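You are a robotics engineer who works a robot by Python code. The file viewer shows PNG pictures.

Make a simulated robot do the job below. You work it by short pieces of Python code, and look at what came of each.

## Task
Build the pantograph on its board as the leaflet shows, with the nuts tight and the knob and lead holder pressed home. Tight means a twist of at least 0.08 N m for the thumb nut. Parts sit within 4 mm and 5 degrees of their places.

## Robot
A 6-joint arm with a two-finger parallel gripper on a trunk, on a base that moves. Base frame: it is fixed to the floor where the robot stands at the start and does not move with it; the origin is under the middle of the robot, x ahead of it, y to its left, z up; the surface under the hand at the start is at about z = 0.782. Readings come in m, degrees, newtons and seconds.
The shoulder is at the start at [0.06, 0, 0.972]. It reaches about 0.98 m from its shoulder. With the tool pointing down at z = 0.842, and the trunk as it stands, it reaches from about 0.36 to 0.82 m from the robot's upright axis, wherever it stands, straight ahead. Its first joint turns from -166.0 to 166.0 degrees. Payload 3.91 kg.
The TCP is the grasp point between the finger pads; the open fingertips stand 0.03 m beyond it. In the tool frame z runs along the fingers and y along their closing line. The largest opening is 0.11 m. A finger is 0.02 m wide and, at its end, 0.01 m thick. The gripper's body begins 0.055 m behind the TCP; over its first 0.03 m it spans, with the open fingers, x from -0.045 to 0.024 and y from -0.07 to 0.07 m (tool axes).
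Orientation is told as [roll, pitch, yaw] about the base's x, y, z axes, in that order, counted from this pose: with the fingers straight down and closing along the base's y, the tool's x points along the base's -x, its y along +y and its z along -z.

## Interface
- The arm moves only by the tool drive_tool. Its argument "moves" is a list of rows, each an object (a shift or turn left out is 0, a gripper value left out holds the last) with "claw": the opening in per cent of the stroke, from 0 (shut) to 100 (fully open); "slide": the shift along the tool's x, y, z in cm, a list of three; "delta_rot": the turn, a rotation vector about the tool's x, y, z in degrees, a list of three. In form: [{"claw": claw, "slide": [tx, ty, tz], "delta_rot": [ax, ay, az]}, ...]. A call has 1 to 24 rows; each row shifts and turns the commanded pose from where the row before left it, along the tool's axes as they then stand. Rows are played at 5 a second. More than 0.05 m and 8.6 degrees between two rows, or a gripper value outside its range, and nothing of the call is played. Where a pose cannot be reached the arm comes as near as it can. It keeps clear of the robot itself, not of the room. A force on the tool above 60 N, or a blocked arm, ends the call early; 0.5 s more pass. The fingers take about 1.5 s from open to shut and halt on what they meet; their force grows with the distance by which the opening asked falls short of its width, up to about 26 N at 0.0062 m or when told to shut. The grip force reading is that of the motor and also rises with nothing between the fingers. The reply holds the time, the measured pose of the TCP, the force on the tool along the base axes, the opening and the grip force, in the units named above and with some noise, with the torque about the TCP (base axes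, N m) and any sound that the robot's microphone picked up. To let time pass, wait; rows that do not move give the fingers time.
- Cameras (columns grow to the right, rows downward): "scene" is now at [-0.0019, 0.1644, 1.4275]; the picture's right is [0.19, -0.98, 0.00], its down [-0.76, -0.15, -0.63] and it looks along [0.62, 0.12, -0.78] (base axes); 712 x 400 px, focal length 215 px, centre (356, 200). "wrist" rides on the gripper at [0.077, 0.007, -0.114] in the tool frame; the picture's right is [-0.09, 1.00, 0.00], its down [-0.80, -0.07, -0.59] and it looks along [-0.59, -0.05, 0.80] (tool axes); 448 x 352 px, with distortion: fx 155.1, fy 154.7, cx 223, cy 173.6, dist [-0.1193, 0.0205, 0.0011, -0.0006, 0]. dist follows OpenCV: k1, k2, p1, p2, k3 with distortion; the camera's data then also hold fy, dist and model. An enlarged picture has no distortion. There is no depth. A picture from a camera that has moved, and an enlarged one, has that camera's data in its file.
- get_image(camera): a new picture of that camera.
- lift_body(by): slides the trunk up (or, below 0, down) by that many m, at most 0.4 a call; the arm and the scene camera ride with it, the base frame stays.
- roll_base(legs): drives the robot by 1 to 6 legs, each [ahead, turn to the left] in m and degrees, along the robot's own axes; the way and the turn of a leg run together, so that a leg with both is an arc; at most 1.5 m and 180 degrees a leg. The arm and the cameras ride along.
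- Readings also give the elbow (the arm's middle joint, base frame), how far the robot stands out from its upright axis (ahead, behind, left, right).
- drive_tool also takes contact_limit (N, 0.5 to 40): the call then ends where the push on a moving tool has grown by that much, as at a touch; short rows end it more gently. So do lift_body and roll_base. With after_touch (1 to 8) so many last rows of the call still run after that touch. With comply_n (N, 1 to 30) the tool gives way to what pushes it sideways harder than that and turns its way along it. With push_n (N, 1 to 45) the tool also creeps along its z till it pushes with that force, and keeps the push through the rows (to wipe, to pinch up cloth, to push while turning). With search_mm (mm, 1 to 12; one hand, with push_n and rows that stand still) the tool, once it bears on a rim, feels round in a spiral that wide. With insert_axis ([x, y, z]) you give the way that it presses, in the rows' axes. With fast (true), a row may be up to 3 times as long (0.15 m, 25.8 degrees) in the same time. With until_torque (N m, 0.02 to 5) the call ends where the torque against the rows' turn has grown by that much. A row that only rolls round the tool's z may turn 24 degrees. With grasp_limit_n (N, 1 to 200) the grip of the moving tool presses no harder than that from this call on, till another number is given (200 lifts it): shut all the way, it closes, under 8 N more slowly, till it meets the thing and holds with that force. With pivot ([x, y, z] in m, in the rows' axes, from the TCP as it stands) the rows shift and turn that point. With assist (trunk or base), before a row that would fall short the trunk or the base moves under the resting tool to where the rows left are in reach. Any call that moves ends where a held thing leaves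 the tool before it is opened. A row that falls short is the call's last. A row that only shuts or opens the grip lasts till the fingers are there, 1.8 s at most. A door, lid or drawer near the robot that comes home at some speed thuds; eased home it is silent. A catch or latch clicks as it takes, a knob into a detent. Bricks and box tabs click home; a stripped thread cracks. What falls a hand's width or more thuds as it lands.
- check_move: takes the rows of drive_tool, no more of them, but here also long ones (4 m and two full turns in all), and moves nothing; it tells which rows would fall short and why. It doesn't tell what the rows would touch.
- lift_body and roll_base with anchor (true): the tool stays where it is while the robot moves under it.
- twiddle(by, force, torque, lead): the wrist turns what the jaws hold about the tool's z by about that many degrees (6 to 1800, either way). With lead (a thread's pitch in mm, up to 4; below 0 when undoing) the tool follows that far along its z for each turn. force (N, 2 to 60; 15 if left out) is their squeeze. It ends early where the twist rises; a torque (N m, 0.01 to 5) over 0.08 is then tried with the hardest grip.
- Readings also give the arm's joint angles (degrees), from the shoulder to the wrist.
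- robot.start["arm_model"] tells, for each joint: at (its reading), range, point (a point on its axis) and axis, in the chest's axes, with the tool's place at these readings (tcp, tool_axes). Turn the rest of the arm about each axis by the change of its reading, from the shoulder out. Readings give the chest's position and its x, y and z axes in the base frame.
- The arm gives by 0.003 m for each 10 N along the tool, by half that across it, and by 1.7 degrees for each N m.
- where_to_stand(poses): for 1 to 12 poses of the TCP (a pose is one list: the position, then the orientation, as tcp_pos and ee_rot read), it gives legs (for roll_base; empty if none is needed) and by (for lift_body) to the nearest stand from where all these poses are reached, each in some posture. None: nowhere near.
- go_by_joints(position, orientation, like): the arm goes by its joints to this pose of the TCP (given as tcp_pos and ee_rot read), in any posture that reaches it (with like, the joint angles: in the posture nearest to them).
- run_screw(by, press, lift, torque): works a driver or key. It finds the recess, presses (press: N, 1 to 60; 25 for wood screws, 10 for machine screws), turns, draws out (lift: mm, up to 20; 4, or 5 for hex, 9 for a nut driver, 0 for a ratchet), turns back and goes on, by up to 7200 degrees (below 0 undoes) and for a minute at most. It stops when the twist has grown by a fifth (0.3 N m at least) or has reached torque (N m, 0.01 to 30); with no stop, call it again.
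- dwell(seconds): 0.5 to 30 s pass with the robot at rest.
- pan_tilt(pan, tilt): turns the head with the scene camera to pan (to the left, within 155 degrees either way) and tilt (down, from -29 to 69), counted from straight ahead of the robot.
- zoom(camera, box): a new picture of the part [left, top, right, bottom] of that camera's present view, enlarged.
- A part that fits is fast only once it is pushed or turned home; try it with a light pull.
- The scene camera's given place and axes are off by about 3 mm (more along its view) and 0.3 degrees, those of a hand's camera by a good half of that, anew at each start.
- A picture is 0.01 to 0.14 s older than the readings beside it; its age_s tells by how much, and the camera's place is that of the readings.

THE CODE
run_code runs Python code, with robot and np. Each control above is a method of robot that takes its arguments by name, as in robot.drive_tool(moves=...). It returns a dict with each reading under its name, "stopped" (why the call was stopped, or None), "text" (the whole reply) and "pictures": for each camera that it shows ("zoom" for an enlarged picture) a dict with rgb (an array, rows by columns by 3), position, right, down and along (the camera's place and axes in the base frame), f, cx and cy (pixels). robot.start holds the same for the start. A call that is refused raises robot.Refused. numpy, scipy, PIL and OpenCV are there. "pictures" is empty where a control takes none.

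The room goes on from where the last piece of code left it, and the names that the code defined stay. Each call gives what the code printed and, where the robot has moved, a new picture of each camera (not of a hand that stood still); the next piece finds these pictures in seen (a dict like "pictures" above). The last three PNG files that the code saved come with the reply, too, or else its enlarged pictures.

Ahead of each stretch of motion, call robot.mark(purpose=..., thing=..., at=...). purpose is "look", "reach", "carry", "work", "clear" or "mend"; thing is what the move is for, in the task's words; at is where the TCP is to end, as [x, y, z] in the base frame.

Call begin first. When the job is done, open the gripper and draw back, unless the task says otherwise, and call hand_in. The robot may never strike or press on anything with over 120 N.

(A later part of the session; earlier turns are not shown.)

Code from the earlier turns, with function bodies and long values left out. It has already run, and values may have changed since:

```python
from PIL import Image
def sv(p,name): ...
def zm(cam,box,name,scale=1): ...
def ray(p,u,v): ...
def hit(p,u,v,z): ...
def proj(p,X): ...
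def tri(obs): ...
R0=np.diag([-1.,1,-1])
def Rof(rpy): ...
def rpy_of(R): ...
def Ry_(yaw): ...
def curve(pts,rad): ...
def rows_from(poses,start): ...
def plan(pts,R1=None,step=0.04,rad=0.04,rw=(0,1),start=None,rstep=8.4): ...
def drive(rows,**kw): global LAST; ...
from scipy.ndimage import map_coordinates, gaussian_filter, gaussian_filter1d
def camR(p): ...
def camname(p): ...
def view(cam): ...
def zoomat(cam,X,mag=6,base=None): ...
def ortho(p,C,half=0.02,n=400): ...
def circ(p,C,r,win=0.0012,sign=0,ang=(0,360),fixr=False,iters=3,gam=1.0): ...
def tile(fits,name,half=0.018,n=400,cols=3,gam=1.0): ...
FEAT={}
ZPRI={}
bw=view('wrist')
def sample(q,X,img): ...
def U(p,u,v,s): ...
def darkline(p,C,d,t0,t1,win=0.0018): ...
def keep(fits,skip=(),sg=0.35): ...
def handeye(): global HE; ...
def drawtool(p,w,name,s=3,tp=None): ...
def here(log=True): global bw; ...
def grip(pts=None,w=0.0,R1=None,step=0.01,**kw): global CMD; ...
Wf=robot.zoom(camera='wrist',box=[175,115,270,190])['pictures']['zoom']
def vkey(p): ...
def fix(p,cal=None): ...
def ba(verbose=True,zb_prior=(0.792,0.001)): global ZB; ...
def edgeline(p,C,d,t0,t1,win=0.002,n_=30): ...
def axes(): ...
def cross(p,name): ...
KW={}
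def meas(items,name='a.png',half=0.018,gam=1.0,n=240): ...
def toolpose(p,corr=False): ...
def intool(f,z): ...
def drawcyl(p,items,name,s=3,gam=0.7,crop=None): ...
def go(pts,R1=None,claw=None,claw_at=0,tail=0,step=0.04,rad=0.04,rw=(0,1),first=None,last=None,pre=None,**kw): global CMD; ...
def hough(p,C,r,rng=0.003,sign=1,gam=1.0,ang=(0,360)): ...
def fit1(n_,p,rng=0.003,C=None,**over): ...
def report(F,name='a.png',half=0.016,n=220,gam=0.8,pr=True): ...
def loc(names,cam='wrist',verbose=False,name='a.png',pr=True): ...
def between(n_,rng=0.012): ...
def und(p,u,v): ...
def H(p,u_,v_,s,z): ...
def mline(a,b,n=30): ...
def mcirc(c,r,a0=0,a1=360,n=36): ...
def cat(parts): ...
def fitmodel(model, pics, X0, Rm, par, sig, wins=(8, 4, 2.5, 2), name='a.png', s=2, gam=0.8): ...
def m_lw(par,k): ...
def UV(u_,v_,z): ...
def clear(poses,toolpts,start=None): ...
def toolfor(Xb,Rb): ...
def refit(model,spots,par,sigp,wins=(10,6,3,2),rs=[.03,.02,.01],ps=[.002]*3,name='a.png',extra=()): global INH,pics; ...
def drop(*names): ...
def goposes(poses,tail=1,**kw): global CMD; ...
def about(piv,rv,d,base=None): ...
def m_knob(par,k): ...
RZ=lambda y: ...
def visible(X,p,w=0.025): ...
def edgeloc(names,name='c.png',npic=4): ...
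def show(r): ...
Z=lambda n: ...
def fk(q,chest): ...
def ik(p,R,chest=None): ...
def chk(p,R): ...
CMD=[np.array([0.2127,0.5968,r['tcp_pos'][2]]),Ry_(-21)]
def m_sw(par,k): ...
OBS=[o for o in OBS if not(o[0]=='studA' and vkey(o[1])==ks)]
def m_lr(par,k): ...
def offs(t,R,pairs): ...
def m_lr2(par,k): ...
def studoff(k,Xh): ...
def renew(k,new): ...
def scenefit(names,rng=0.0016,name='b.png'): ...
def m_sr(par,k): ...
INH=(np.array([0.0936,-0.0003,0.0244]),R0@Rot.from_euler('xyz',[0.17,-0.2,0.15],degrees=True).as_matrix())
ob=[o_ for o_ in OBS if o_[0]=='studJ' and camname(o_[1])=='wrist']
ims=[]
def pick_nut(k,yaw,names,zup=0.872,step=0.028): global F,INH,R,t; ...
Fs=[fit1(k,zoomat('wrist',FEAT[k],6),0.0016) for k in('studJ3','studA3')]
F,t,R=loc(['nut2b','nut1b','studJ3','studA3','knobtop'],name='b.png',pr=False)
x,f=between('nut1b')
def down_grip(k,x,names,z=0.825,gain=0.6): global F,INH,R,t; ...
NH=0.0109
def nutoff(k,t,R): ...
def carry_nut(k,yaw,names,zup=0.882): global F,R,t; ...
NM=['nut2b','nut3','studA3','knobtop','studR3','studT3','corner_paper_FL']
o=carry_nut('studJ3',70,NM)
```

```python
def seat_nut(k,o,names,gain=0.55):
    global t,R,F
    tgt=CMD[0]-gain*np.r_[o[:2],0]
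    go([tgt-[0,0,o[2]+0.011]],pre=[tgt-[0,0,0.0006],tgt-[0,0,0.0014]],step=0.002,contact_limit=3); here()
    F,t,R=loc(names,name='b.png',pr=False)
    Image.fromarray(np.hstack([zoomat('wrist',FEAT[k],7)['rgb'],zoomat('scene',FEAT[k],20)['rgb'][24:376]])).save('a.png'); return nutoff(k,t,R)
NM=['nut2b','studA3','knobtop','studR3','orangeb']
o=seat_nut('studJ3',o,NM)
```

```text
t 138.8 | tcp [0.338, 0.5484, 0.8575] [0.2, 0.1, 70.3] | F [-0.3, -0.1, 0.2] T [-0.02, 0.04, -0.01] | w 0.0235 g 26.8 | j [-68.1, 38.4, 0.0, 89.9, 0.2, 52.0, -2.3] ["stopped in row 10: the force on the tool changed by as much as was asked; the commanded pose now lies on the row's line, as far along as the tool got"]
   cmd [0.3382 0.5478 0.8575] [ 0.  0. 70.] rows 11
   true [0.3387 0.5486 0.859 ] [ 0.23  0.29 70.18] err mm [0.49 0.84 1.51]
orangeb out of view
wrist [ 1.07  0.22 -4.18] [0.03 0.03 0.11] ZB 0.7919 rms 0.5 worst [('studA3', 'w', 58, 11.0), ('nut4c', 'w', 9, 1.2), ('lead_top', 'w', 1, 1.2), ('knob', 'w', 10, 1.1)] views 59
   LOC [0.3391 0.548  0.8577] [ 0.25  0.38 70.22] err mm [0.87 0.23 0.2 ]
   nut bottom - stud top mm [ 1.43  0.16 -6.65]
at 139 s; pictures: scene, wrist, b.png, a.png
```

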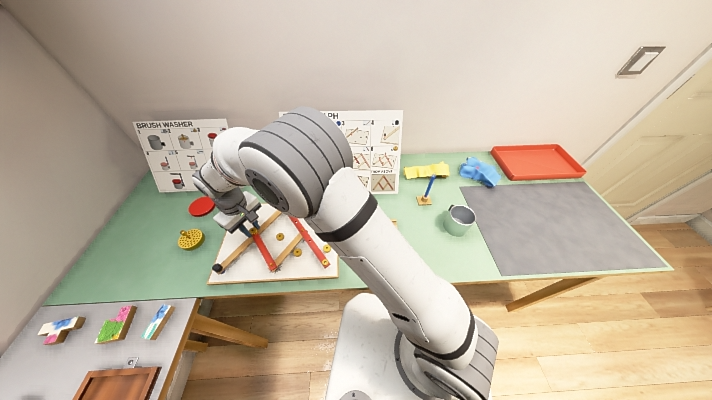

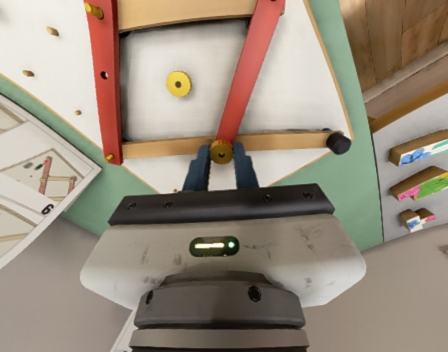

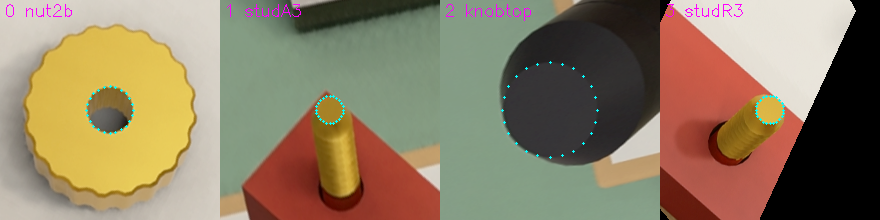

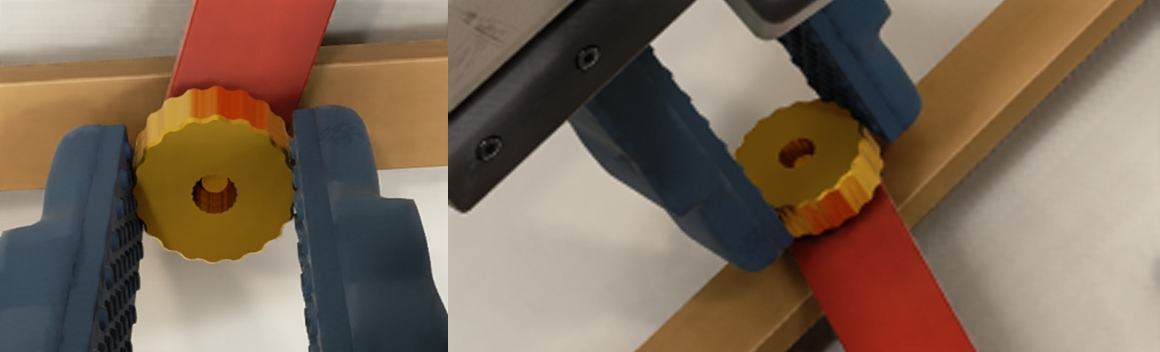

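```python
drop('studA3','studR3')
robot.mark(purpose='work',thing='thumb nut, screwed tight',at=list(CMD[0]-[0,0,0.003]))
LAST=r=robot.twiddle(by=360,force=15,torque=0.13,lead=1); show(r); here()
def stat(names,w=0.035): return [k for k in names if visible(FEAT[k],bw,w)[0]]
ST=['nut2b','nut3','nut4c','knobtop','orangeb','corner_paper_FL','corner_FR','corner_BL','corner_BR']
F,t,R=loc(stat(ST),name='b.png',pr=False)
def m_nut(par,k):
    rh,ro,dz=par
    return cat([mcirc([0,0,0],rh)])
def nutstate(k,h=0.003):
    C=FEAT[k]+[0,0,h]; pw=zoomat('wrist',C,7); ps=zoomat('scene',C,6)
    fw=fit1('nut',pw,0.003,C=C); fs=fit1('nut',ps,0.003,C=C); X,e=tri([(fix(pw),*fw['uv']),(fix(ps),*fs['uv'])])
    print('   nut top',fw['C'],round(fw['r']*1e3,2),fs['C'],round(fs['res']*1e3,2),'tri',X,e)
    Image.fromarray(np.hstack([pw['rgb'],zoomat('scene',C,20)['rgb'][24:376]])).save('a.png')
nutstate('studJ3')
```

```text
t 155.6 | tcp [0.3387, 0.5495, 0.8563] [-0.1, -0.6, 69.5] | F [-0.3, 0.1, 0.5] T [-0.02, -0.02, 0.0] | w 0.0375 g 0.1 | j [-68.2, 38.2, 0.0, 90.5, -0.1, 50.9, -1.3] ['mean force: [-0.14, 0.16, 0.45]', 'fingers rolled: 360.0', 'strokes: 4']
   true [0.339  0.548  0.8556] [-0.05 -0.49 69.53] err mm [ 0.86  0.22 -1.91]
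corner_paper_FL no fit
wrist [ 1.07  0.23 -4.18] [0.03 0.03 0.11] ZB 0.7919 rms 0.27 worst [('nut4c', 'w', 9, 1.2), ('lead_top', 'w', 1, 1.2), ('knob', 'w', 10, 1.1), ('ringR_j', 'w', 28, 1.0)] views 60
   LOC [0.339  0.5481 0.8566] [-0.03 -0.49 69.46] err mm [ 0.78  0.3  -0.92]
   nut top [0.339  0.5479 0.8331] 3.39 [0.339  0.5479 0.8331] 0.05 tri [0.339  0.5479 0.8332] [0.01, 0.01]
at 156 s; pictures: scene, wrist, b.png, a.png
```

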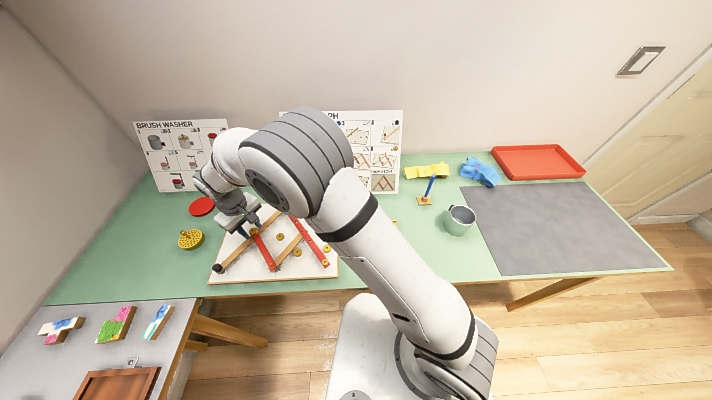

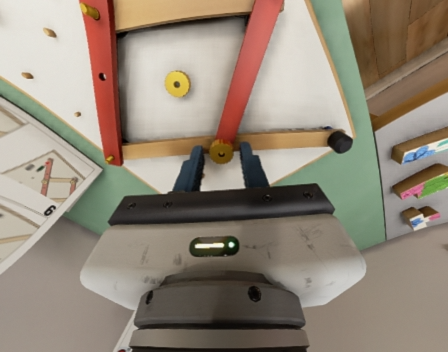

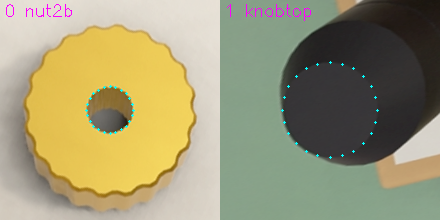

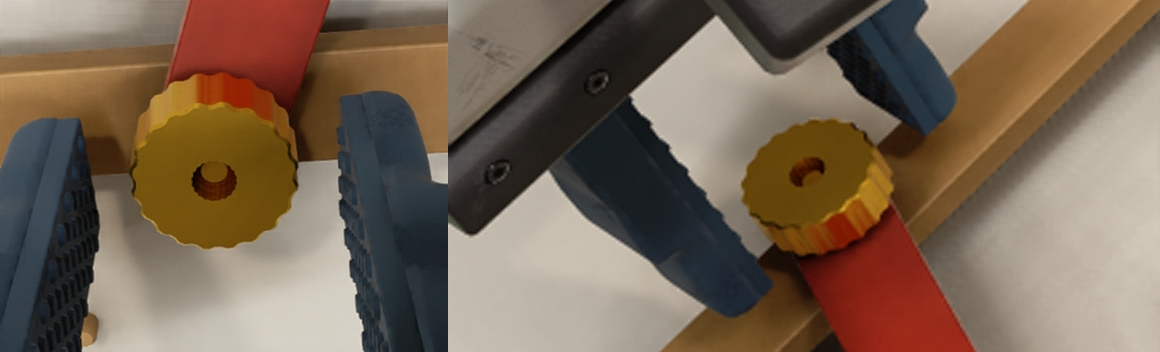

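```python
LAST=r=robot.twiddle(by=1260,force=15,torque=0.13,lead=1); show(r); here()
F,t,R=loc(stat(ST),name='b.png',pr=False); nutstate('studJ3',0.0012)
Fs=[fit1(k,zoomat('wrist',FEAT[k],6),0.003) for k in('studA3','studR3')]+[fit1(k,zoomat('scene',FEAT[k],6),0.002) for k in('studT3','studR3')]; report(Fs,'c.png')
```

```text
t 194.5 | tcp [0.3386, 0.549, 0.8542] [-0.1, -0.4, 109.2] | F [0.2, -0.1, -0.1] T [-0.01, -0.01, 0.03] | w 0.0358 g 0.1 | j [-68.2, 38.2, 0.0, 90.8, 0.1, 50.5, -41.0] ['mean force: [-0.07, -0.51, 0.48]', 'fingers rolled: 735.0', 'strokes: 7', 'stopped: the twist at the wrist rose to the torque asked for']
   true [0.3375 0.5475 0.8546] [ -0.22  -0.38 109.17] err mm [-0.65 -0.34 -2.94]
wrist [ 1.05  0.23 -4.17] [0.03 0.03 0.11] ZB 0.7919 rms 0.27 worst [('nut4c', 'w', 9, 1.2), ('lead_top', 'w', 1, 1.2), ('knob', 'w', 10, 1.1), ('ringR_j', 'w', 28, 1.0)] views 61
   LOC [0.3377 0.5477 0.8546] [ -0.22  -0.38 109.17] err mm [-0.5  -0.13 -2.94]
   nut top [0.3377 0.5481 0.8313] 3.38 [0.3378 0.5476 0.8313] 0.09 tri [0.3378 0.5478 0.8313] [0.21, 0.21]
Traceback (most recent call last):
  File "code82", line 4, in <module>
    Fs=[fit1(k,zoomat('wrist',FEAT[k],6),0.003) for k in('studA3','studR3')]+[fit1(k,zoomat('scene',FEAT[k],6),0.002) for k in('studT3','studR3')]; report(Fs,'c.png')
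               ~~~~~~^^^^^^^^^^^^^^^^^^^
  File "code10", line 21, in zoomat
    return robot.zoom(camera=cam,box=box)['pictures']['zoom']
           ~~~~~~~~~~^^^^^^^^^^^^^^^^^^^^
Refused: -74 is not a number from 0 to 352
at 195 s; pictures: scene, wrist, b.png, a.png
```

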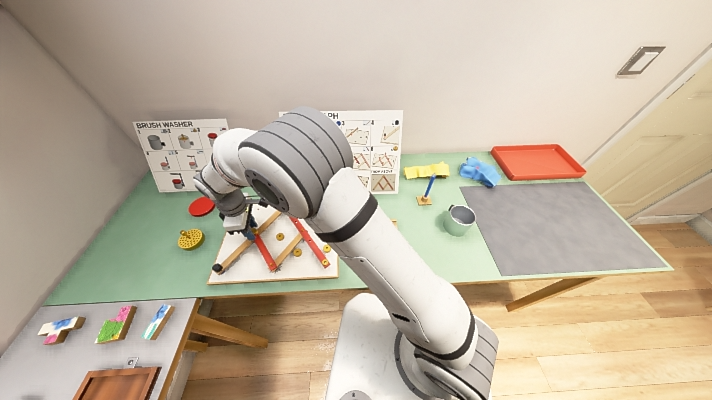

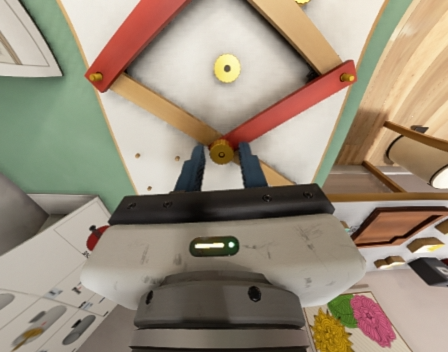

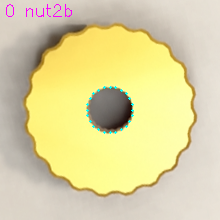

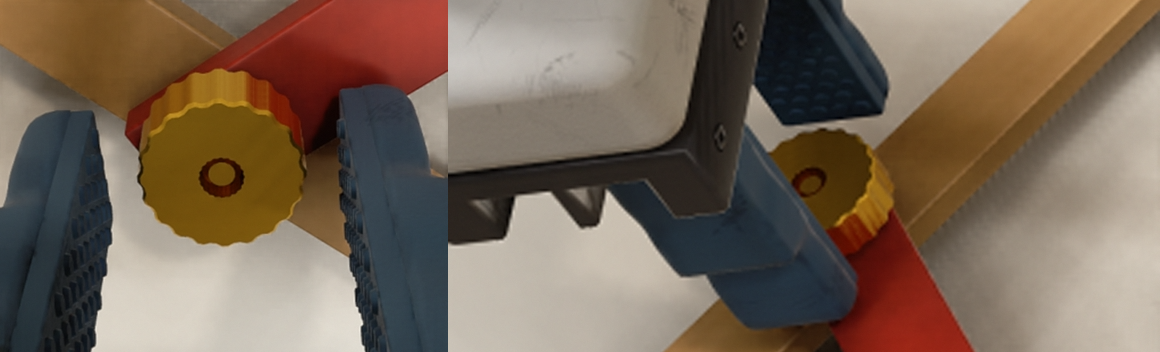

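```python
CMD=[np.array([0.3380,0.5478,0.8545]),Ry_(109.2)]
FEAT['nutJ']=np.array([0.3378,0.5478,0.8313]); ZPRI['nutJ']=(0.0394,0.0003)
for k in('studA','studR','studT'): renew(k+'3',k+'4')
F,t,R=loc(['nut2b','studA4','studT4'],name='c.png',verbose=['studA4','studT4'])
x,f=pick_nut('nut2b',90,['nut2b','nut3','nut4c','knobtop','studA4','studT4','studR4','orangeb'],zup=0.882)
```

```text
0 nut2b w [0.3514 0.4712 0.8027] d [-0.  0.] r 3.34 res 0.05
1 studA4 w [0.4642 0.4996 0.8301] d [-0.  0.] r 2.03 res 0.016
2 studT4 w [0.2483 0.446  0.8301] d [-0. -0.] r 2.02 res 0.001
wrist [ 1.05  0.23 -4.17] [0.03 0.03 0.11] ZB 0.7919 rms 0.27 worst [('nut4c', 'w', 9, 1.2), ('lead_top', 'w', 1, 1.2), ('knob', 'w', 10, 1.1), ('ringR_j', 'w', 28, 1.0)] views 61
  studA4 [0.4642 0.4996 0.8301] h 38.2
  studT4 [0.2483 0.446  0.8301] h 38.2
   LOC [0.3377 0.5477 0.8546] [ -0.22  -0.38 109.17] err mm [-0.32 -0.13  0.06]
t 196.5 | tcp [0.3506, 0.4708, 0.8377] [-0.2, -0.6, 89.7] | F [0.4, -0.1, -0.3] T [0.01, -0.01, 0.0] | w 0.0358 g 0.0 | j [-63.9, 32.2, 0.0, 105.4, 0.1, 41.8, -26.0] []
   cmd [0.3514 0.4712 0.837 ] [ 0.  0. 90.] rows 8
   true [0.3501 0.4717 0.8384] [-0.28 -0.63 89.7 ] err mm [-1.32  0.52  1.4 ]
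nut4c out of view
wrist [ 1.06  0.19 -4.16] [0.02 0.03 0.11] ZB 0.7919 rms 0.27 worst [('nut4c', 'w', 9, 1.2), ('lead_top', 'w', 1, 1.2), ('knob', 'w', 10, 1.1), ('ringR_j', 'w', 28, 1.0)] views 62
   LOC [0.3502 0.4711 0.838 ] [-0.24 -0.65 89.7 ] err mm [-1.25 -0.15  0.96]
    nut2b in tool mm [ 0.17 -1.09 35.24] res 0.05
at 196 s; pictures: scene, wrist, c.png, b.png
```

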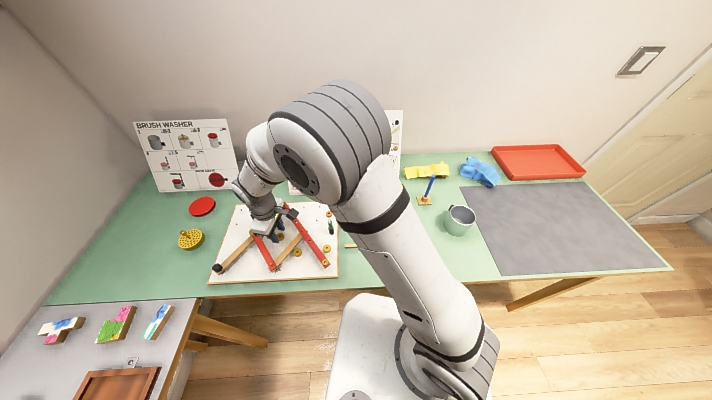

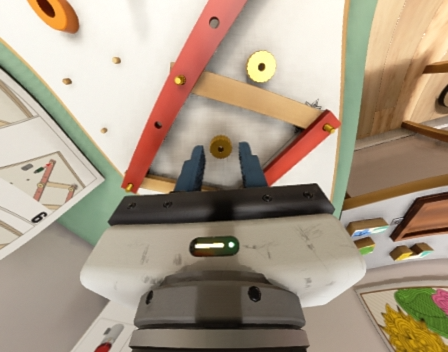

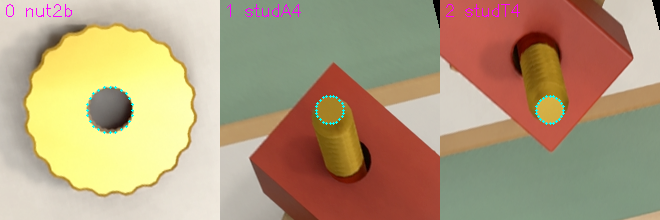

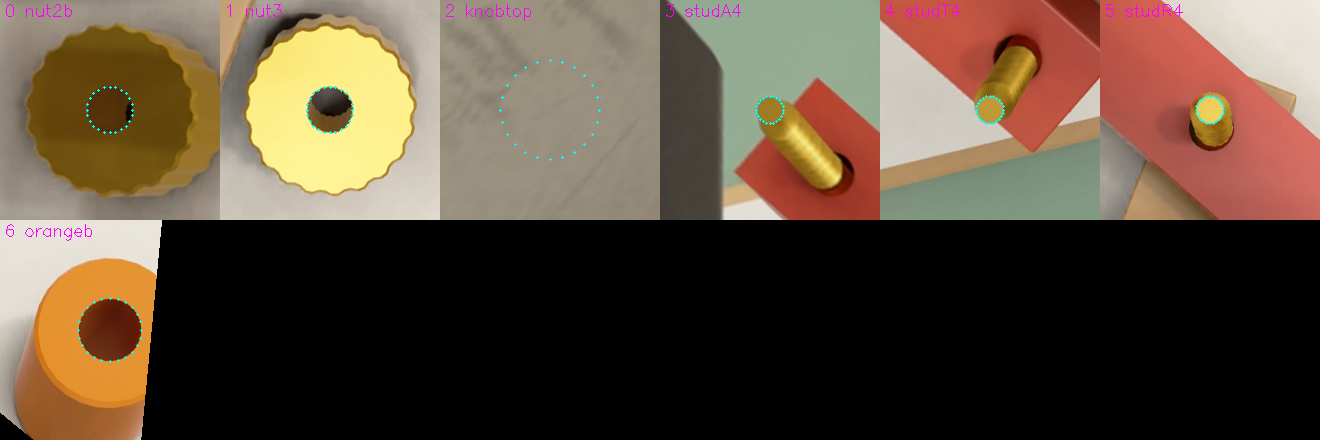

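```python
drop('knobtop')
CMD[1]=Rof([-0.2,-0.5,90]); CMD[0]=CMD[0]+[-0.0004,0,0.0004]
def down_grip(k,x,names,z=0.825,gain=0.6):
    global INH,t,R,F
    tgt=CMD[0]+gain*np.r_[(FEAT[k]-t)[:2],0]; tgt[2]=z
    go([tgt],rpy_of(CMD[1])[2],step=0.005,rw=(0,0.6),tail=1); here()
    F,t,R=loc(names,name='b.png',pr=False); x,f=between(k)
    assert abs(x[0])<0.0012 and abs(x[1])<0.003 and f['res']<1e-4
    r=grip(); here(); F,t,R=loc(names,name='b.png',pr=False); x,f=between(k); report([f],'c.png',n=400,half=0.02)
    assert 0.021<r['width']<0.026
    INH=(x,R0.copy())
down_grip('nut2b',x,['nut3','studT4','studR4'])
o=carry_nut('studA4',60,['nut3','nut4c','orangeb','studR4','studT4','nutJ','knobtop','corner_BR'],zup=0.884)
```

```text
t 197.8 | tcp [0.3506, 0.4722, 0.8247] [0.1, 0.0, 89.6] | F [0.3, 0.2, 0.7] T [0.02, 0.02, -0.01] | w 0.0358 g 0.2 | j [-63.8, 33.8, 0.0, 105.1, 0.3, 41.1, -26.2] []
   cmd [0.3518 0.4713 0.825 ] [ 0.  0. 90.] rows 5
   true [0.3498 0.4727 0.8251] [ 0.16 -0.21 89.75] err mm [-1.98  1.41  0.08]
wrist [ 1.05  0.15 -4.18] [0.03 0.03 0.11] ZB 0.7919 rms 0.27 worst [('nut4c', 'w', 9, 1.2), ('lead_top', 'w', 1, 1.2), ('knob', 'w', 10, 1.1), ('ringR_j', 'w', 28, 1.0)] views 63
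   LOC [0.3508 0.4717 0.8247] [ 0.15 -0.16 89.73] err mm [-0.99  0.4  -0.29]
    nut2b in tool mm [ 0.41 -0.62 21.99] res 0.05
t 198.6 | tcp [0.3506, 0.4723, 0.8245] [0.1, 0.0, 89.6] | F [0.3, -0.2, -0.7] T [-0.01, 0.0, 0.03] | w 0.0237 g 25.7 | j [-63.8, 33.8, 0.0, 105.1, 0.3, 41.1, -26.2] ['mean force: [-0.05, -0.03, 0.16]']
   true [0.3499 0.4728 0.8248] [ 0.16 -0.2  89.75] err mm [-1.88  1.5  -0.23]
wrist [ 1.04  0.11 -4.19] [0.03 0.03 0.11] ZB 0.7919 rms 0.27 worst [('nut4c', 'w', 9, 1.2), ('lead_top', 'w', 1, 1.2), ('knob', 'w', 10, 1.1), ('ringR_j', 'w', 28, 1.0)] views 64
   LOC [0.3508 0.4718 0.8245] [ 0.14 -0.17 89.75] err mm [-1.02  0.53 -0.51]
    nut2b in tool mm [ 0.52 -0.09 21.76] res 0.052
0 nut2b w [0.3508 0.4714 0.8027] d [-0.55  0.15] r 3.4 res 0.052
t 201.5 | tcp [0.4632, 0.5001, 0.8657] [0.0, 0.1, 60.0] | F [0.0, -0.4, -0.5] T [-0.01, -0.01, 0.0] | w 0.0237 g 25.4 | j [-55.5, 39.5, 0.0, 86.1, 0.1, 54.5, -4.5] ['mean force: [0.12, 0.13, -0.07]']
   cmd [0.4638 0.5001 0.8673] [ 0.  0. 60.] rows 14
   true [0.4624 0.4987 0.8668] [-0.02  0.18 59.91] err mm [-1.47 -1.4  -0.52]
nut3 out of view
nut4c out of view
studT4 out of view
wrist [ 1.04  0.11 -4.18] [0.03 0.03 0.11] ZB 0.7919 rms 0.27 worst [('nut4c', 'w', 9, 1.2), ('lead_top', 'w', 1, 1.2), ('knob', 'w', 10, 1.1), ('ringR_j', 'w', 28, 1.0)] views 65
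   LOC [0.4622 0.499  0.8663] [ 0.01  0.17 59.94] err mm [-1.59 -1.1  -0.97]
   nut bottom - stud top mm [-1.65 -1.18  3.52]
at 202 s; pictures: scene, wrist, c.png, b.png, a.png
```

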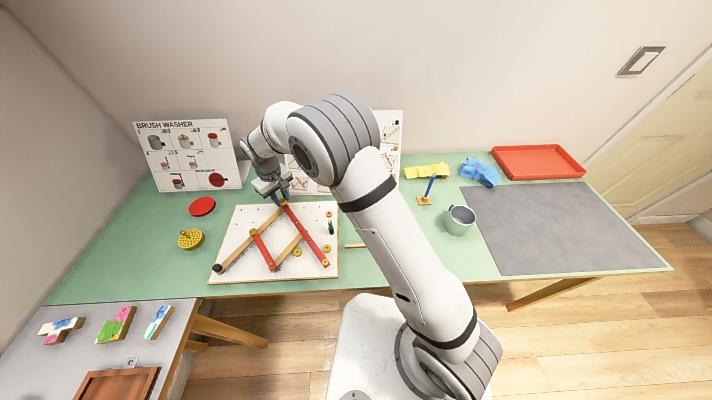

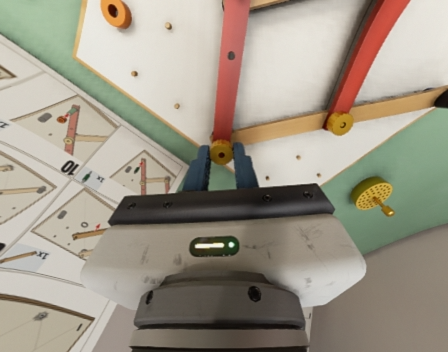

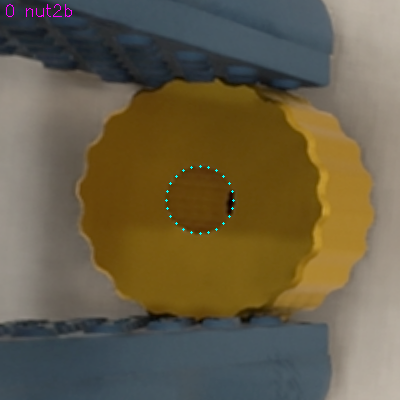

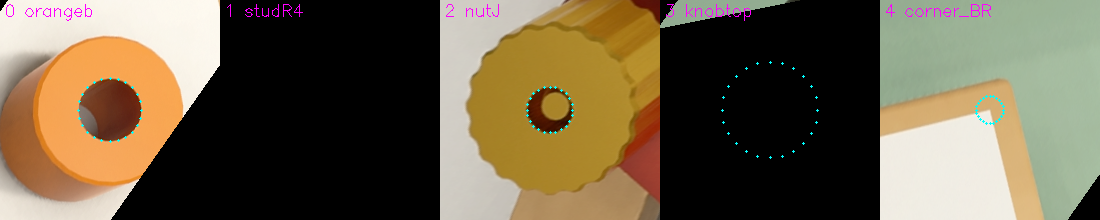

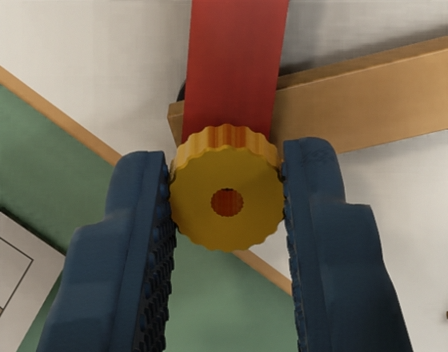

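```python
o2=o.copy(); o2[1]+=0.0005
o=seat_nut('studA4',o2,['orangeb','corner_BR','corner_BL'],gain=0.5); between('nut2b') if False else None
nutstate('studA4',0.0043)
```

```text
t 203.9 | tcp [0.4639, 0.5002, 0.8564] [0.0, 0.1, 60.0] | F [0.3, 0.0, 1.2] T [-0.02, 0.02, 0.02] | w 0.0237 g 26.4 | j [-55.4, 40.7, 0.0, 85.8, 0.1, 53.7, -4.6] ["stopped in row 9: the force on the tool changed by as much as was asked; the commanded pose now lies on the row's line, as far along as the tool got"]
   cmd [0.4647 0.5004 0.8564] [ 0.  0. 60.] rows 11
   true [0.4655 0.5018 0.855 ] [ 0.03  0.11 59.89] err mm [ 0.82  1.39 -1.43]
corner_BL no fit
corner_BL no fit
wrist [ 1.05  0.11 -4.22] [0.03 0.03 0.11] ZB 0.7919 rms 0.27 worst [('nut4c', 'w', 9, 1.2), ('lead_top', 'w', 1, 1.2), ('knob', 'w', 10, 1.1), ('ringR_j', 'w', 28, 1.0)] views 66
   LOC [0.4645 0.5007 0.8559] [ 0.03  0.14 59.91] err mm [-0.14  0.28 -0.47]
   nut bottom - stud top mm [ 0.62  0.53 -6.86]
   nut top [0.4642 0.5    0.8344] 3.36 [0.464  0.5001 0.8344] 0.05 tri [0.4643 0.5002 0.834 ] [0.05, 0.05]
at 204 s; pictures: scene, wrist, b.png, a.png
```

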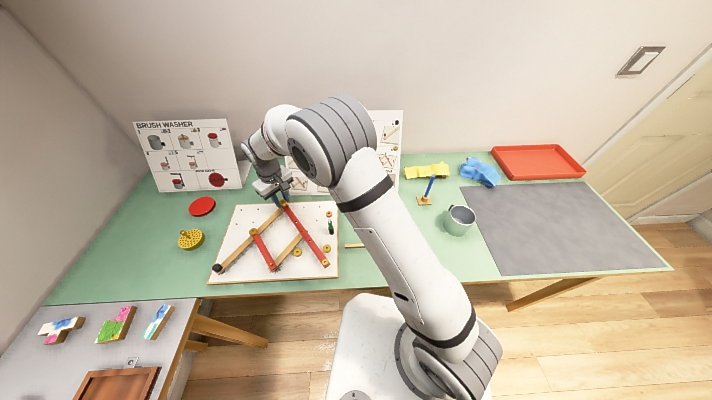

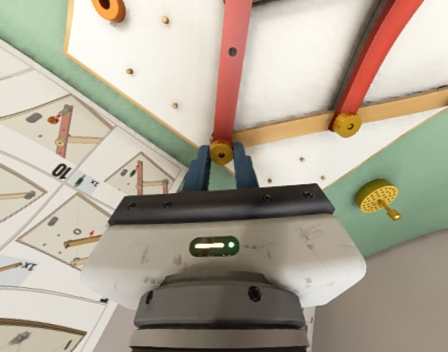

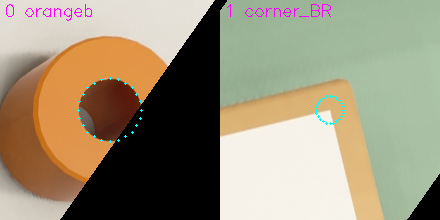

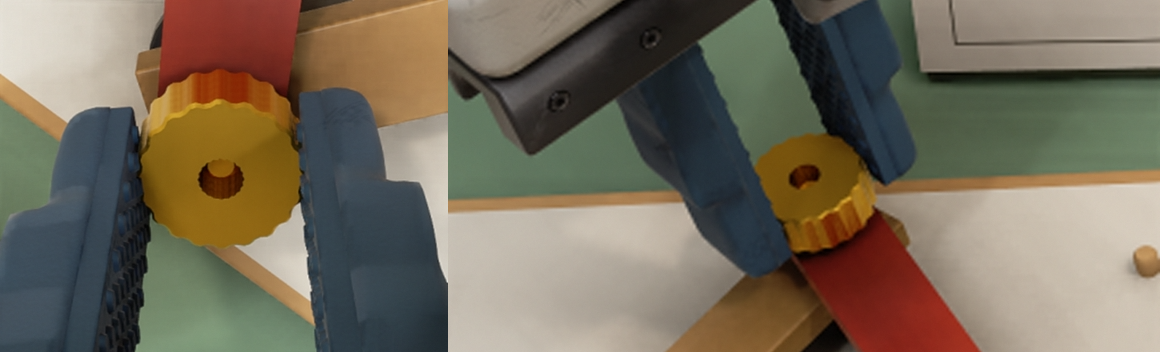

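```python
robot.mark(purpose='work',thing='thumb nut, screwed tight',at=[0.464,0.499,0.853])
go([CMD[0]+[-0.0006,-0.0014,0]],step=0.003)
LAST=r=robot.twiddle(by=1500,force=15,torque=0.14,lead=1); show(r); here()
def board_check(items,name='c.png'):
    loc([k for k in('corner_FR','corner_BL','corner_paper_FL','corner_BR','knobtop')],'scene',name='d.png',pr=False)
    F=[fit1(k,zoomat('scene',FEAT[k],6),0.0018 if k.startswith('stud') else 0.004) for k in items]; report(F,name); return F
FEAT['nutA']=np.array([0.4640,0.4990,0.8313]); ZPRI['nutA']=ZPRI['nutJ']
F,t,R=loc(stat(['nut3','nut4c','knobtop','orangeb','corner_BR','corner_BL']),name='b.png',pr=False); nutstate('studA4',0.0012)
Fs=board_check(['nutJ','nutA','studT4','studR4'])
```

```text
t 204.5 | tcp [0.4641, 0.5011, 0.8554] [0.1, 0.0, 59.9] | F [0.8, 0.1, 1.3] T [0.06, -0.01, 0.0] | w 0.0237 g 26.2 | j [-55.4, 40.4, 0.0, 86.3, 0.1, 53.4, -4.6] []
   cmd [0.4641 0.499  0.8564] [ 0.  0. 60.] rows 1
t 256.5 | tcp [0.464, 0.5012, 0.8519] [0.2, -0.9, 98.1] | F [-0.7, 0.2, 0.0] T [0.01, -0.02, 0.0] | w 0.0379 g 0.1 | j [-55.2, 40.5, 0.0, 86.9, 0.9, 52.1, -43.4] ['mean force: [0.02, -0.23, 0.43]', 'fingers rolled: 1094.0', 'strokes: 9', 'stopped: the twist at the wrist rose to the torque asked for']
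   true [0.4635 0.4991 0.8502] [ 0.26 -0.85 98.  ] err mm [-0.53  0.11 -6.16]
wrist [ 1.04  0.11 -4.22] [0.03 0.03 0.11] ZB 0.7919 rms 0.27 worst [('nut4c', 'w', 9, 1.2), ('lead_top', 'w', 1, 1.2), ('knob', 'w', 10, 1.1), ('ringR_j', 'w', 28, 1.0)] views 67
   LOC [0.4638 0.4994 0.8513] [ 0.28 -0.87 97.98] err mm [-0.28  0.44 -5.06]
   nut top [0.4638 0.4986 0.8313] 3.37 [0.4638 0.4986 0.8313] 0.12 tri [0.4638 0.4986 0.8313] [0.01, 0.01]
corner_BR no fit
corner_BR no fit
wrist [ 1.04  0.11 -4.22] [0.03 0.03 0.11] ZB 0.7919 rms 0.27 worst [('nut4c', 'w', 9, 1.2), ('lead_top', 'w', 1, 1.2), ('knob', 'w', 10, 1.1), ('ringR_j', 'w', 28, 1.0)] views 68
0 nutJ s [0.3378 0.5472 0.8313] d [-0.13 -0.55] r 3.3 res 0.047
1 nutA s [0.4637 0.4986 0.8313] d [-0.3  -0.44] r 3.28 res 0.106
2 studT4 s [0.2488 0.4462 0.8301] d [0.14 0.09] r 2.02 res 0.036
3 studR4 s [0.3747 0.3975 0.8301] d [0.15 0.03] r 2.03 res 0.068
at 257 s; pictures: scene, wrist, a.png, d.png, c.png
```

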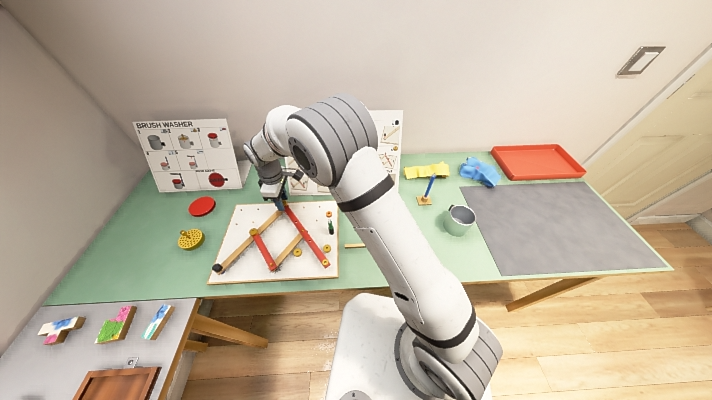

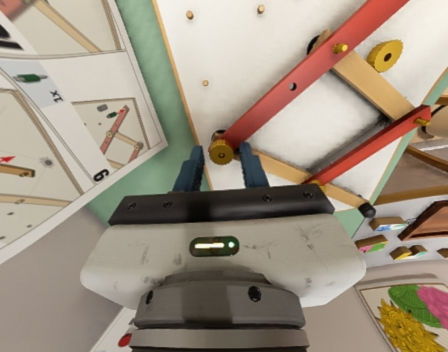

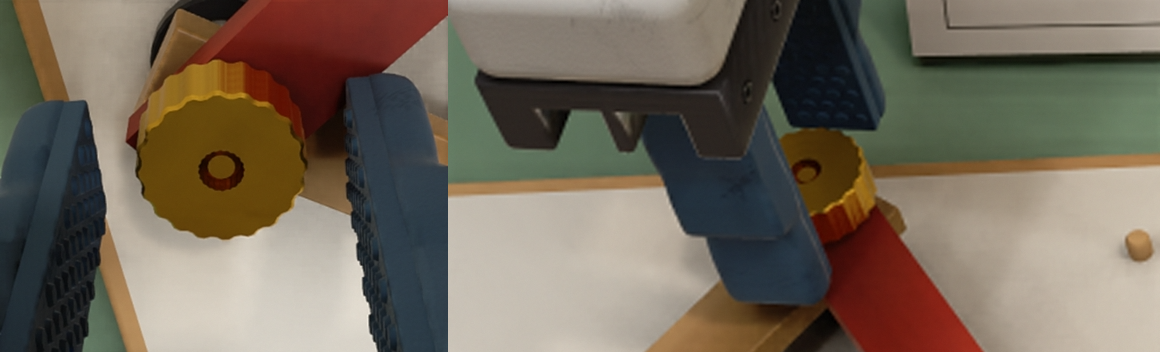

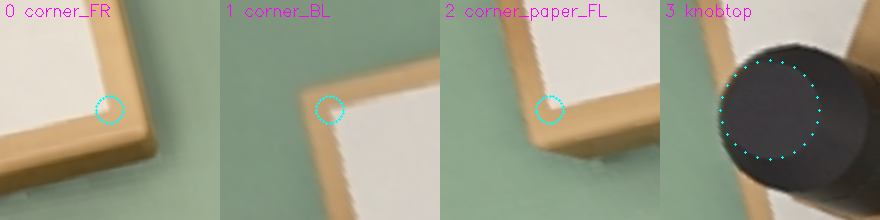

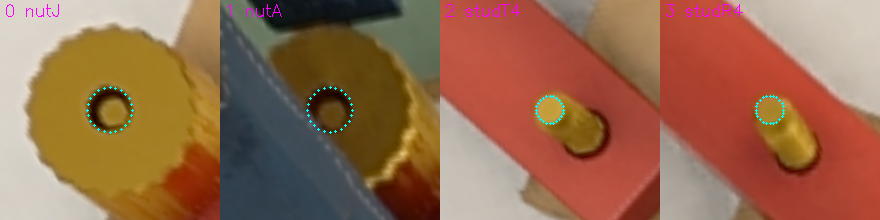

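```python
q=fix(Wf); tt,RR=toolpose(Wf,True)
for uv in((696/2,388/2),(168/2,430/2),(650/2,385/2)):
    o_,d_=ray(q,*uv); o_=RR.T@(o_-tt); d_=RR.T@d_; print('finger point',o_+d_*(0.009-o_[0])/d_[0])
CMD=[np.array([0.4639,0.4992,0.8515]),Rof([0.2,-0.7,98])]
FEAT['nutA']=Fs[1]['C']; OBS=[o_ for o_ in OBS if o_[0]!='nutJ']; keep(Fs[:1])
for k in('studR','studT'): renew(k+'4',k+'5')
for f_ in Fs[2:]: f_['n']=f_['n'][:-1]+'5'
keep(Fs[2:])
def pick_nut(k,yaw,names,zup=0.872,step=0.028,claw=None,dz=0.012):
    global INH,t,R,F
    N=FEAT[k]; G=np.r_[N[:2],0.826]
    robot.mark(purpose='reach',thing='thumb nut',at=list(G))
    go([np.r_[CMD[0][:2],zup],np.r_[G[:2],zup],G+[0,0,dz]],yaw,claw=claw,claw_at=3,step=step,rad=0.02,rw=(0.12,0.8),tail=1); here()
    F,t,R=loc(names,name='b.png',pr=False); return between(k)
x,f=pick_nut('nut3',73,['nut3','nut4c','knobtop','studT5','studR5','orangeb','corner_FR'],zup=0.884,claw=0.034,dz=0.018)
```

```text
finger point [0.009  0.0257 0.0021]
finger point [ 0.009  -0.0261  0.002 ]
finger point [0.009  0.0215 0.0034]
t 259.0 | tcp [0.3075, 0.3958, 0.8445] [-0.2, 0.1, 73.7] | F [0.6, 0.7, 0.2] T [0.0, 0.01, 0.03] | w 0.0337 g 0.1 | j [-64.6, 22.8, 0.0, 121.2, -0.3, 36.0, -8.7] []
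   cmd [0.3089 0.3951 0.844 ] [ 0.  0. 73.] rows 12
   true [0.308  0.3952 0.8428] [-0.24  0.03 73.54] err mm [-0.93  0.12 -1.19]
corner_FR out of view
wrist [ 1.04  0.11 -4.24] [0.02 0.03 0.11] ZB 0.7919 rms 0.27 worst [('nut4c', 'w', 9, 1.2), ('lead_top', 'w', 1, 1.2), ('knob', 'w', 10, 1.1), ('ringR_j', 'w', 28, 1.0)] views 69
   LOC [0.3076 0.3948 0.8438] [-0.21  0.02 73.52] err mm [-1.32 -0.33 -0.19]
    nut3 in tool mm [-0.68 -1.01 41.06] res 0.053
at 259 s; pictures: scene, wrist, b.png
```

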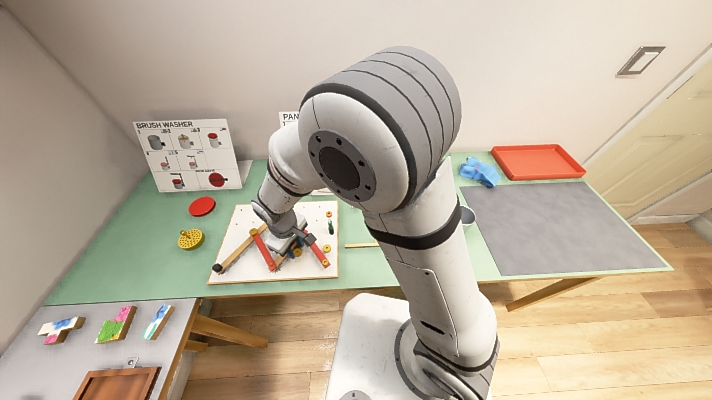

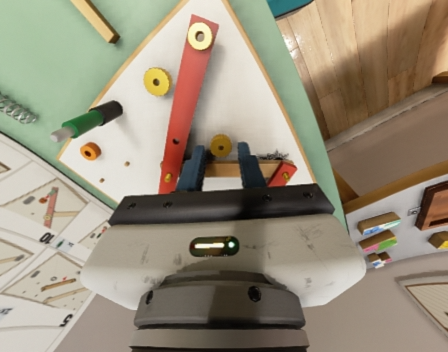

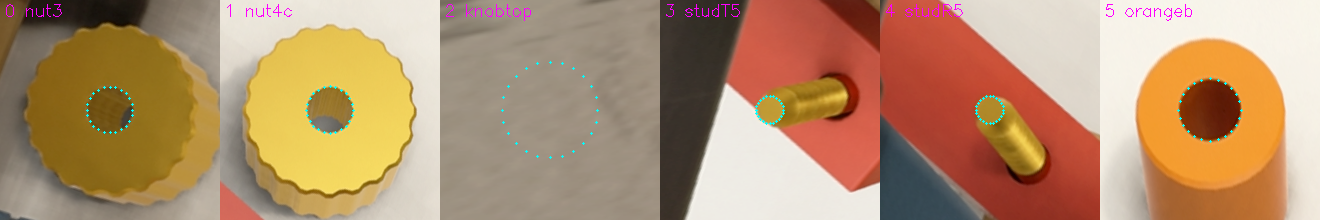

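```python
drop('knobtop')
down_grip('nut3',x,['nut4c','orangeb'],z=0.8256)
o=carry_nut('studT5',85,['nut4c','orangeb','studR5','nutJ','knobtop','corner_FR','corner_paper_FL','corner_BR'],zup=0.882)
```

```text
t 260.3 | tcp [0.3099, 0.395, 0.8233] [-0.2, 0.2, 73.7] | F [-0.5, -0.2, -0.7] T [-0.03, 0.03, 0.01] | w 0.0337 g 0.0 | j [-64.4, 25.2, 0.0, 121.6, -0.3, 33.3, -8.9] []
   cmd [0.3097 0.3953 0.8256] [ 0.  0. 73.] rows 6
   true [0.3084 0.3953 0.8233] [-0.11  0.05 73.55] err mm [-1.29 -0.05 -2.33]
wrist [ 1.04  0.11 -4.26] [0.02 0.03 0.11] ZB 0.7919 rms 0.26 worst [('nut4c', 'w', 9, 1.2), ('lead_top', 'w', 1, 1.2), ('knob', 'w', 10, 1.1), ('ringR_j', 'w', 28, 1.0)] views 70
   LOC [0.3089 0.3951 0.8242] [-0.13  0.04 73.57] err mm [-0.84 -0.2  -1.43]
    nut3 in tool mm [-0.19  0.15 21.42] res 0.042
t 261.1 | tcp [0.3099, 0.3966, 0.8254] [-0.1, -0.1, 73.3] | F [-0.1, -0.5, 2.8] T [-0.03, -0.03, 0.0] | w 0.0225 g 26.1 | j [-64.4, 25.0, 0.0, 121.7, -0.1, 33.1, -8.9] ['mean force: [-0.05, -0.2, 0.65]']
   true [0.3102 0.3955 0.8256] [-0.19 -0.16 73.33] err mm [ 0.46  0.19 -0.04]
wrist [ 1.06  0.1  -4.24] [0.02 0.03 0.11] ZB 0.7919 rms 0.26 worst [('nut4c', 'w', 9, 1.2), ('lead_top', 'w', 1, 1.2), ('knob', 'w', 10, 1.1), ('ringR_j', 'w', 28, 1.0)] views 71
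   LOC [0.3091 0.3951 0.8245] [-0.16 -0.14 73.32] err mm [-0.56 -0.23 -1.08]
    nut3 in tool mm [ 0.51 -0.04 21.76] res 0.049
0 nut3 w [0.3091 0.3946 0.8028] d [ 0.19 -0.52] r 3.36 res 0.049
t 263.7 | tcp [0.2494, 0.445, 0.8674] [0.0, -0.1, 85.6] | F [-0.6, 0.1, -0.4] T [-0.01, 0.02, 0.02] | w 0.0225 g 26.2 | j [-73.6, 23.0, 0.0, 115.8, 0.0, 41.1, -11.9] ['mean force: [-0.4, 0.12, 0.27]']
   cmd [0.2488 0.4468 0.8672] [ 0.  0. 85.] rows 12
   true [0.2501 0.4442 0.8674] [-0.03 -0.12 85.39] err mm [ 1.27 -2.68  0.15]
corner_FR out of view
corner_paper_FL no fit
corner_BR no fit
wrist [ 1.05  0.11 -4.23] [0.02 0.03 0.11] ZB 0.7919 rms 0.26 worst [('nut4c', 'w', 9, 1.2), ('lead_top', 'w', 1, 1.2), ('knob', 'w', 10, 1.1), ('ringR_j', 'w', 28, 1.0)] views 72
   LOC [0.2498 0.4444 0.8673] [-0.01 -0.11 85.42] err mm [ 0.98 -2.39  0.04]
   nut bottom - stud top mm [ 0.98 -2.33  4.54]
at 264 s; pictures: scene, wrist, c.png, b.png, a.png
```

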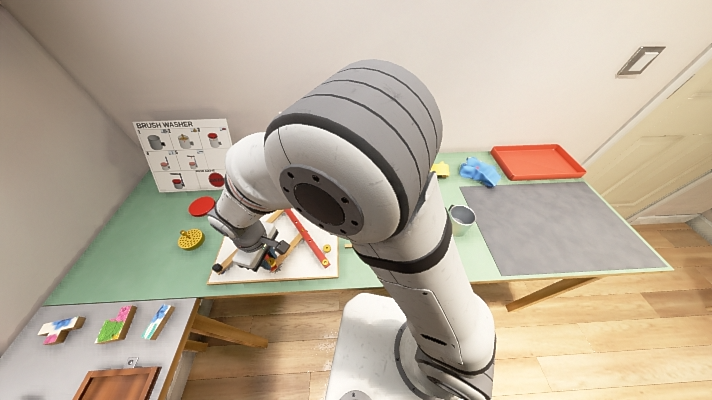

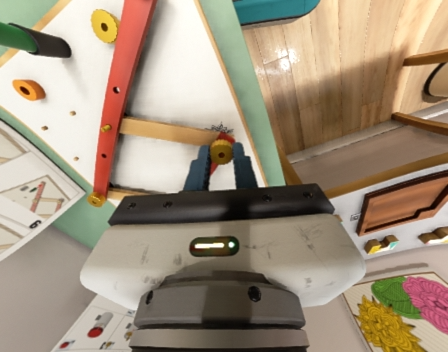

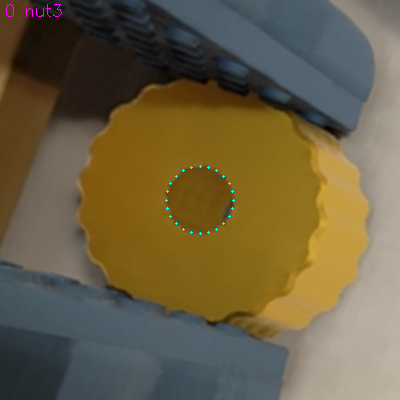

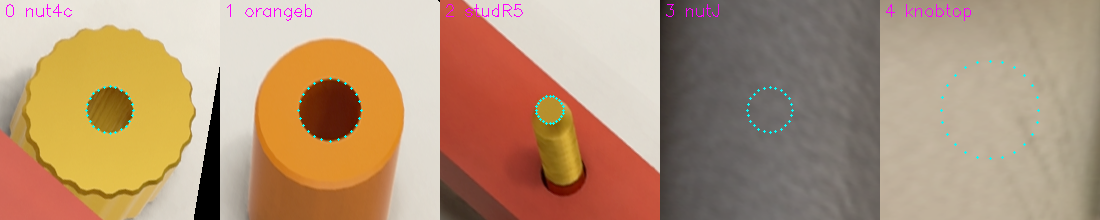

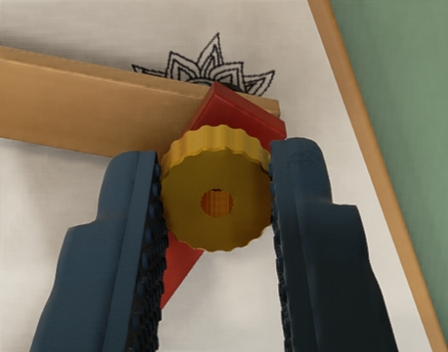

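```python
drop('knobtop','nutJ')
o=seat_nut('studT5',o,['nut4c','orangeb','nutA'],gain=0.28)
nutstate('studT5',0.0043)
```

```text
t 266.2 | tcp [0.2491, 0.4482, 0.8547] [0.0, -0.1, 85.6] | F [0.0, -0.2, 0.5] T [0.03, 0.02, 0.02] | w 0.0225 g 25.8 | j [-73.9, 24.3, 0.0, 115.7, 0.0, 39.8, -11.6] ["stopped in row 10: the force on the tool changed by as much as was asked; the commanded pose now lies on the row's line, as far along as the tool got"]
   cmd [0.2486 0.4475 0.8547] [ 0.  0. 85.] rows 11
   true [0.2492 0.448  0.8559] [-0.01 -0.1  85.44] err mm [0.65 0.54 1.15]
wrist [ 1.07  0.11 -4.23] [0.03 0.03 0.11] ZB 0.7919 rms 0.26 worst [('nut4c', 'w', 9, 1.2), ('lead_top', 'w', 1, 1.2), ('knob', 'w', 10, 1.1), ('ringR_j', 'w', 28, 1.0)] views 73
   LOC [0.2487 0.4474 0.8563] [-0.02 -0.09 85.44] err mm [ 0.15 -0.13  1.63]
   nut bottom - stud top mm [-0.13  0.55 -6.4 ]
   nut top [0.2487 0.447  0.8344] 3.37 [0.2488 0.4469 0.8344] 0.06 tri [0.2487 0.4467 0.8348] [0.02, 0.02]
at 266 s; pictures: scene, wrist, b.png, a.png
```

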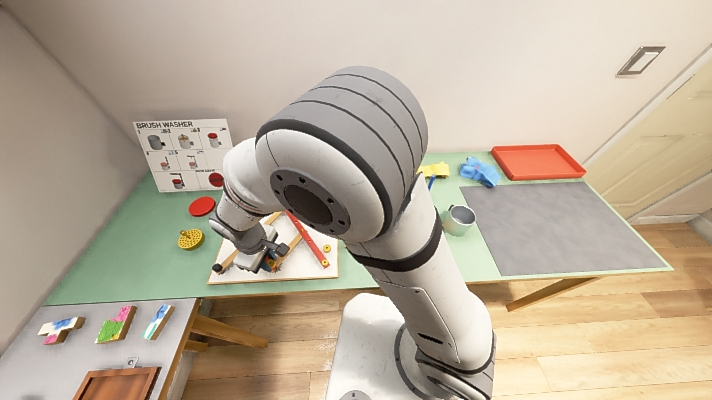

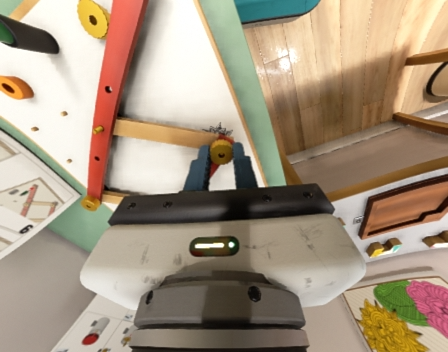

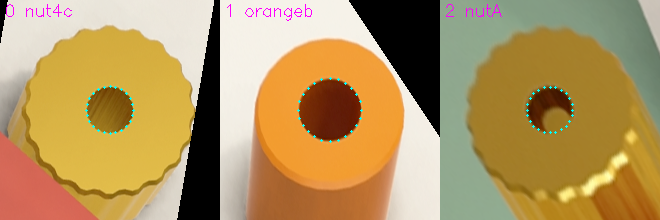

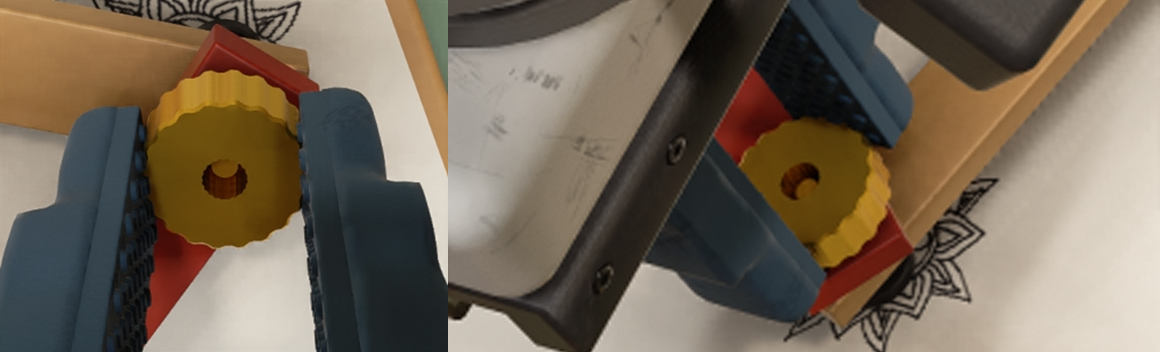

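```python
robot.mark(purpose='work',thing='thumb nut, screwed tight',at=[0.249,0.4466,0.853])
go([CMD[0]+[0.0005,-0.0009,0]],step=0.003)
LAST=r=robot.twiddle(by=1500,force=15,torque=0.14,lead=1); show(r); here()
FEAT['nutT']=np.array([0.249,0.4466,0.8313]); ZPRI['nutT']=ZPRI['nutJ']
F,t,R=loc(stat(['nut4c','knobtop','orangeb','corner_BR','corner_BL','corner_FR']),name='b.png',pr=False); nutstate('studT5',0.0012)
renew('studR5','studR6')
Fs=[fit1(k,zoomat('wrist',FEAT[k],6),0.003) for k in stat(['studR6','nutA','nutJ'])]; report(Fs,'c.png')
```

```text
t 266.9 | tcp [0.2493, 0.4449, 0.8553] [0.1, -0.2, 85.6] | F [-1.9, 1.0, 0.5] T [0.05, 0.03, 0.02] | w 0.0225 g 25.9 | j [-73.6, 24.2, 0.0, 116.0, 0.2, 39.7, -11.9] []
   cmd [0.2491 0.4466 0.8547] [ 0.  0. 85.] rows 1
t 316.4 | tcp [0.2498, 0.4472, 0.8533] [0.0, -0.2, 83.5] | F [0.5, -0.4, 0.8] T [0.02, 0.01, 0.04] | w 0.0357 g 0.0 | j [-73.8, 24.6, 0.0, 115.9, -0.1, 39.3, -9.6] ['mean force: [-0.16, 0.13, 0.16]', 'fingers rolled: 1063.0', 'strokes: 9', 'stopped: the twist at the wrist rose to the torque asked for']
   true [0.2493 0.4466 0.8526] [-0.1  -0.25 83.44] err mm [ 0.22  0.02 -2.13]
wrist [ 1.06  0.12 -4.24] [0.02 0.03 0.11] ZB 0.7919 rms 0.26 worst [('lead_top', 'w', 1, 1.2), ('nut4c', 'w', 9, 1.2), ('knob', 'w', 10, 1.1), ('ringR_j', 'w', 28, 1.0)] views 74
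   LOC [0.2495 0.447  0.8532] [-0.1  -0.25 83.5 ] err mm [ 0.41  0.45 -1.51]
   nut top [0.2496 0.447  0.8313] 3.38 [0.2496 0.447  0.8313] 0.04 tri [0.2496 0.447  0.8312] [0.02, 0.02]
0 studR6 w [0.3752 0.3976 0.8301] d [0.48 0.06] r 2.03 res 0.017
1 nutA w [0.464  0.4988 0.8313] d [0.34 0.12] r 3.36 res 0.034
at 316 s; pictures: scene, wrist, b.png, a.png, c.png
```

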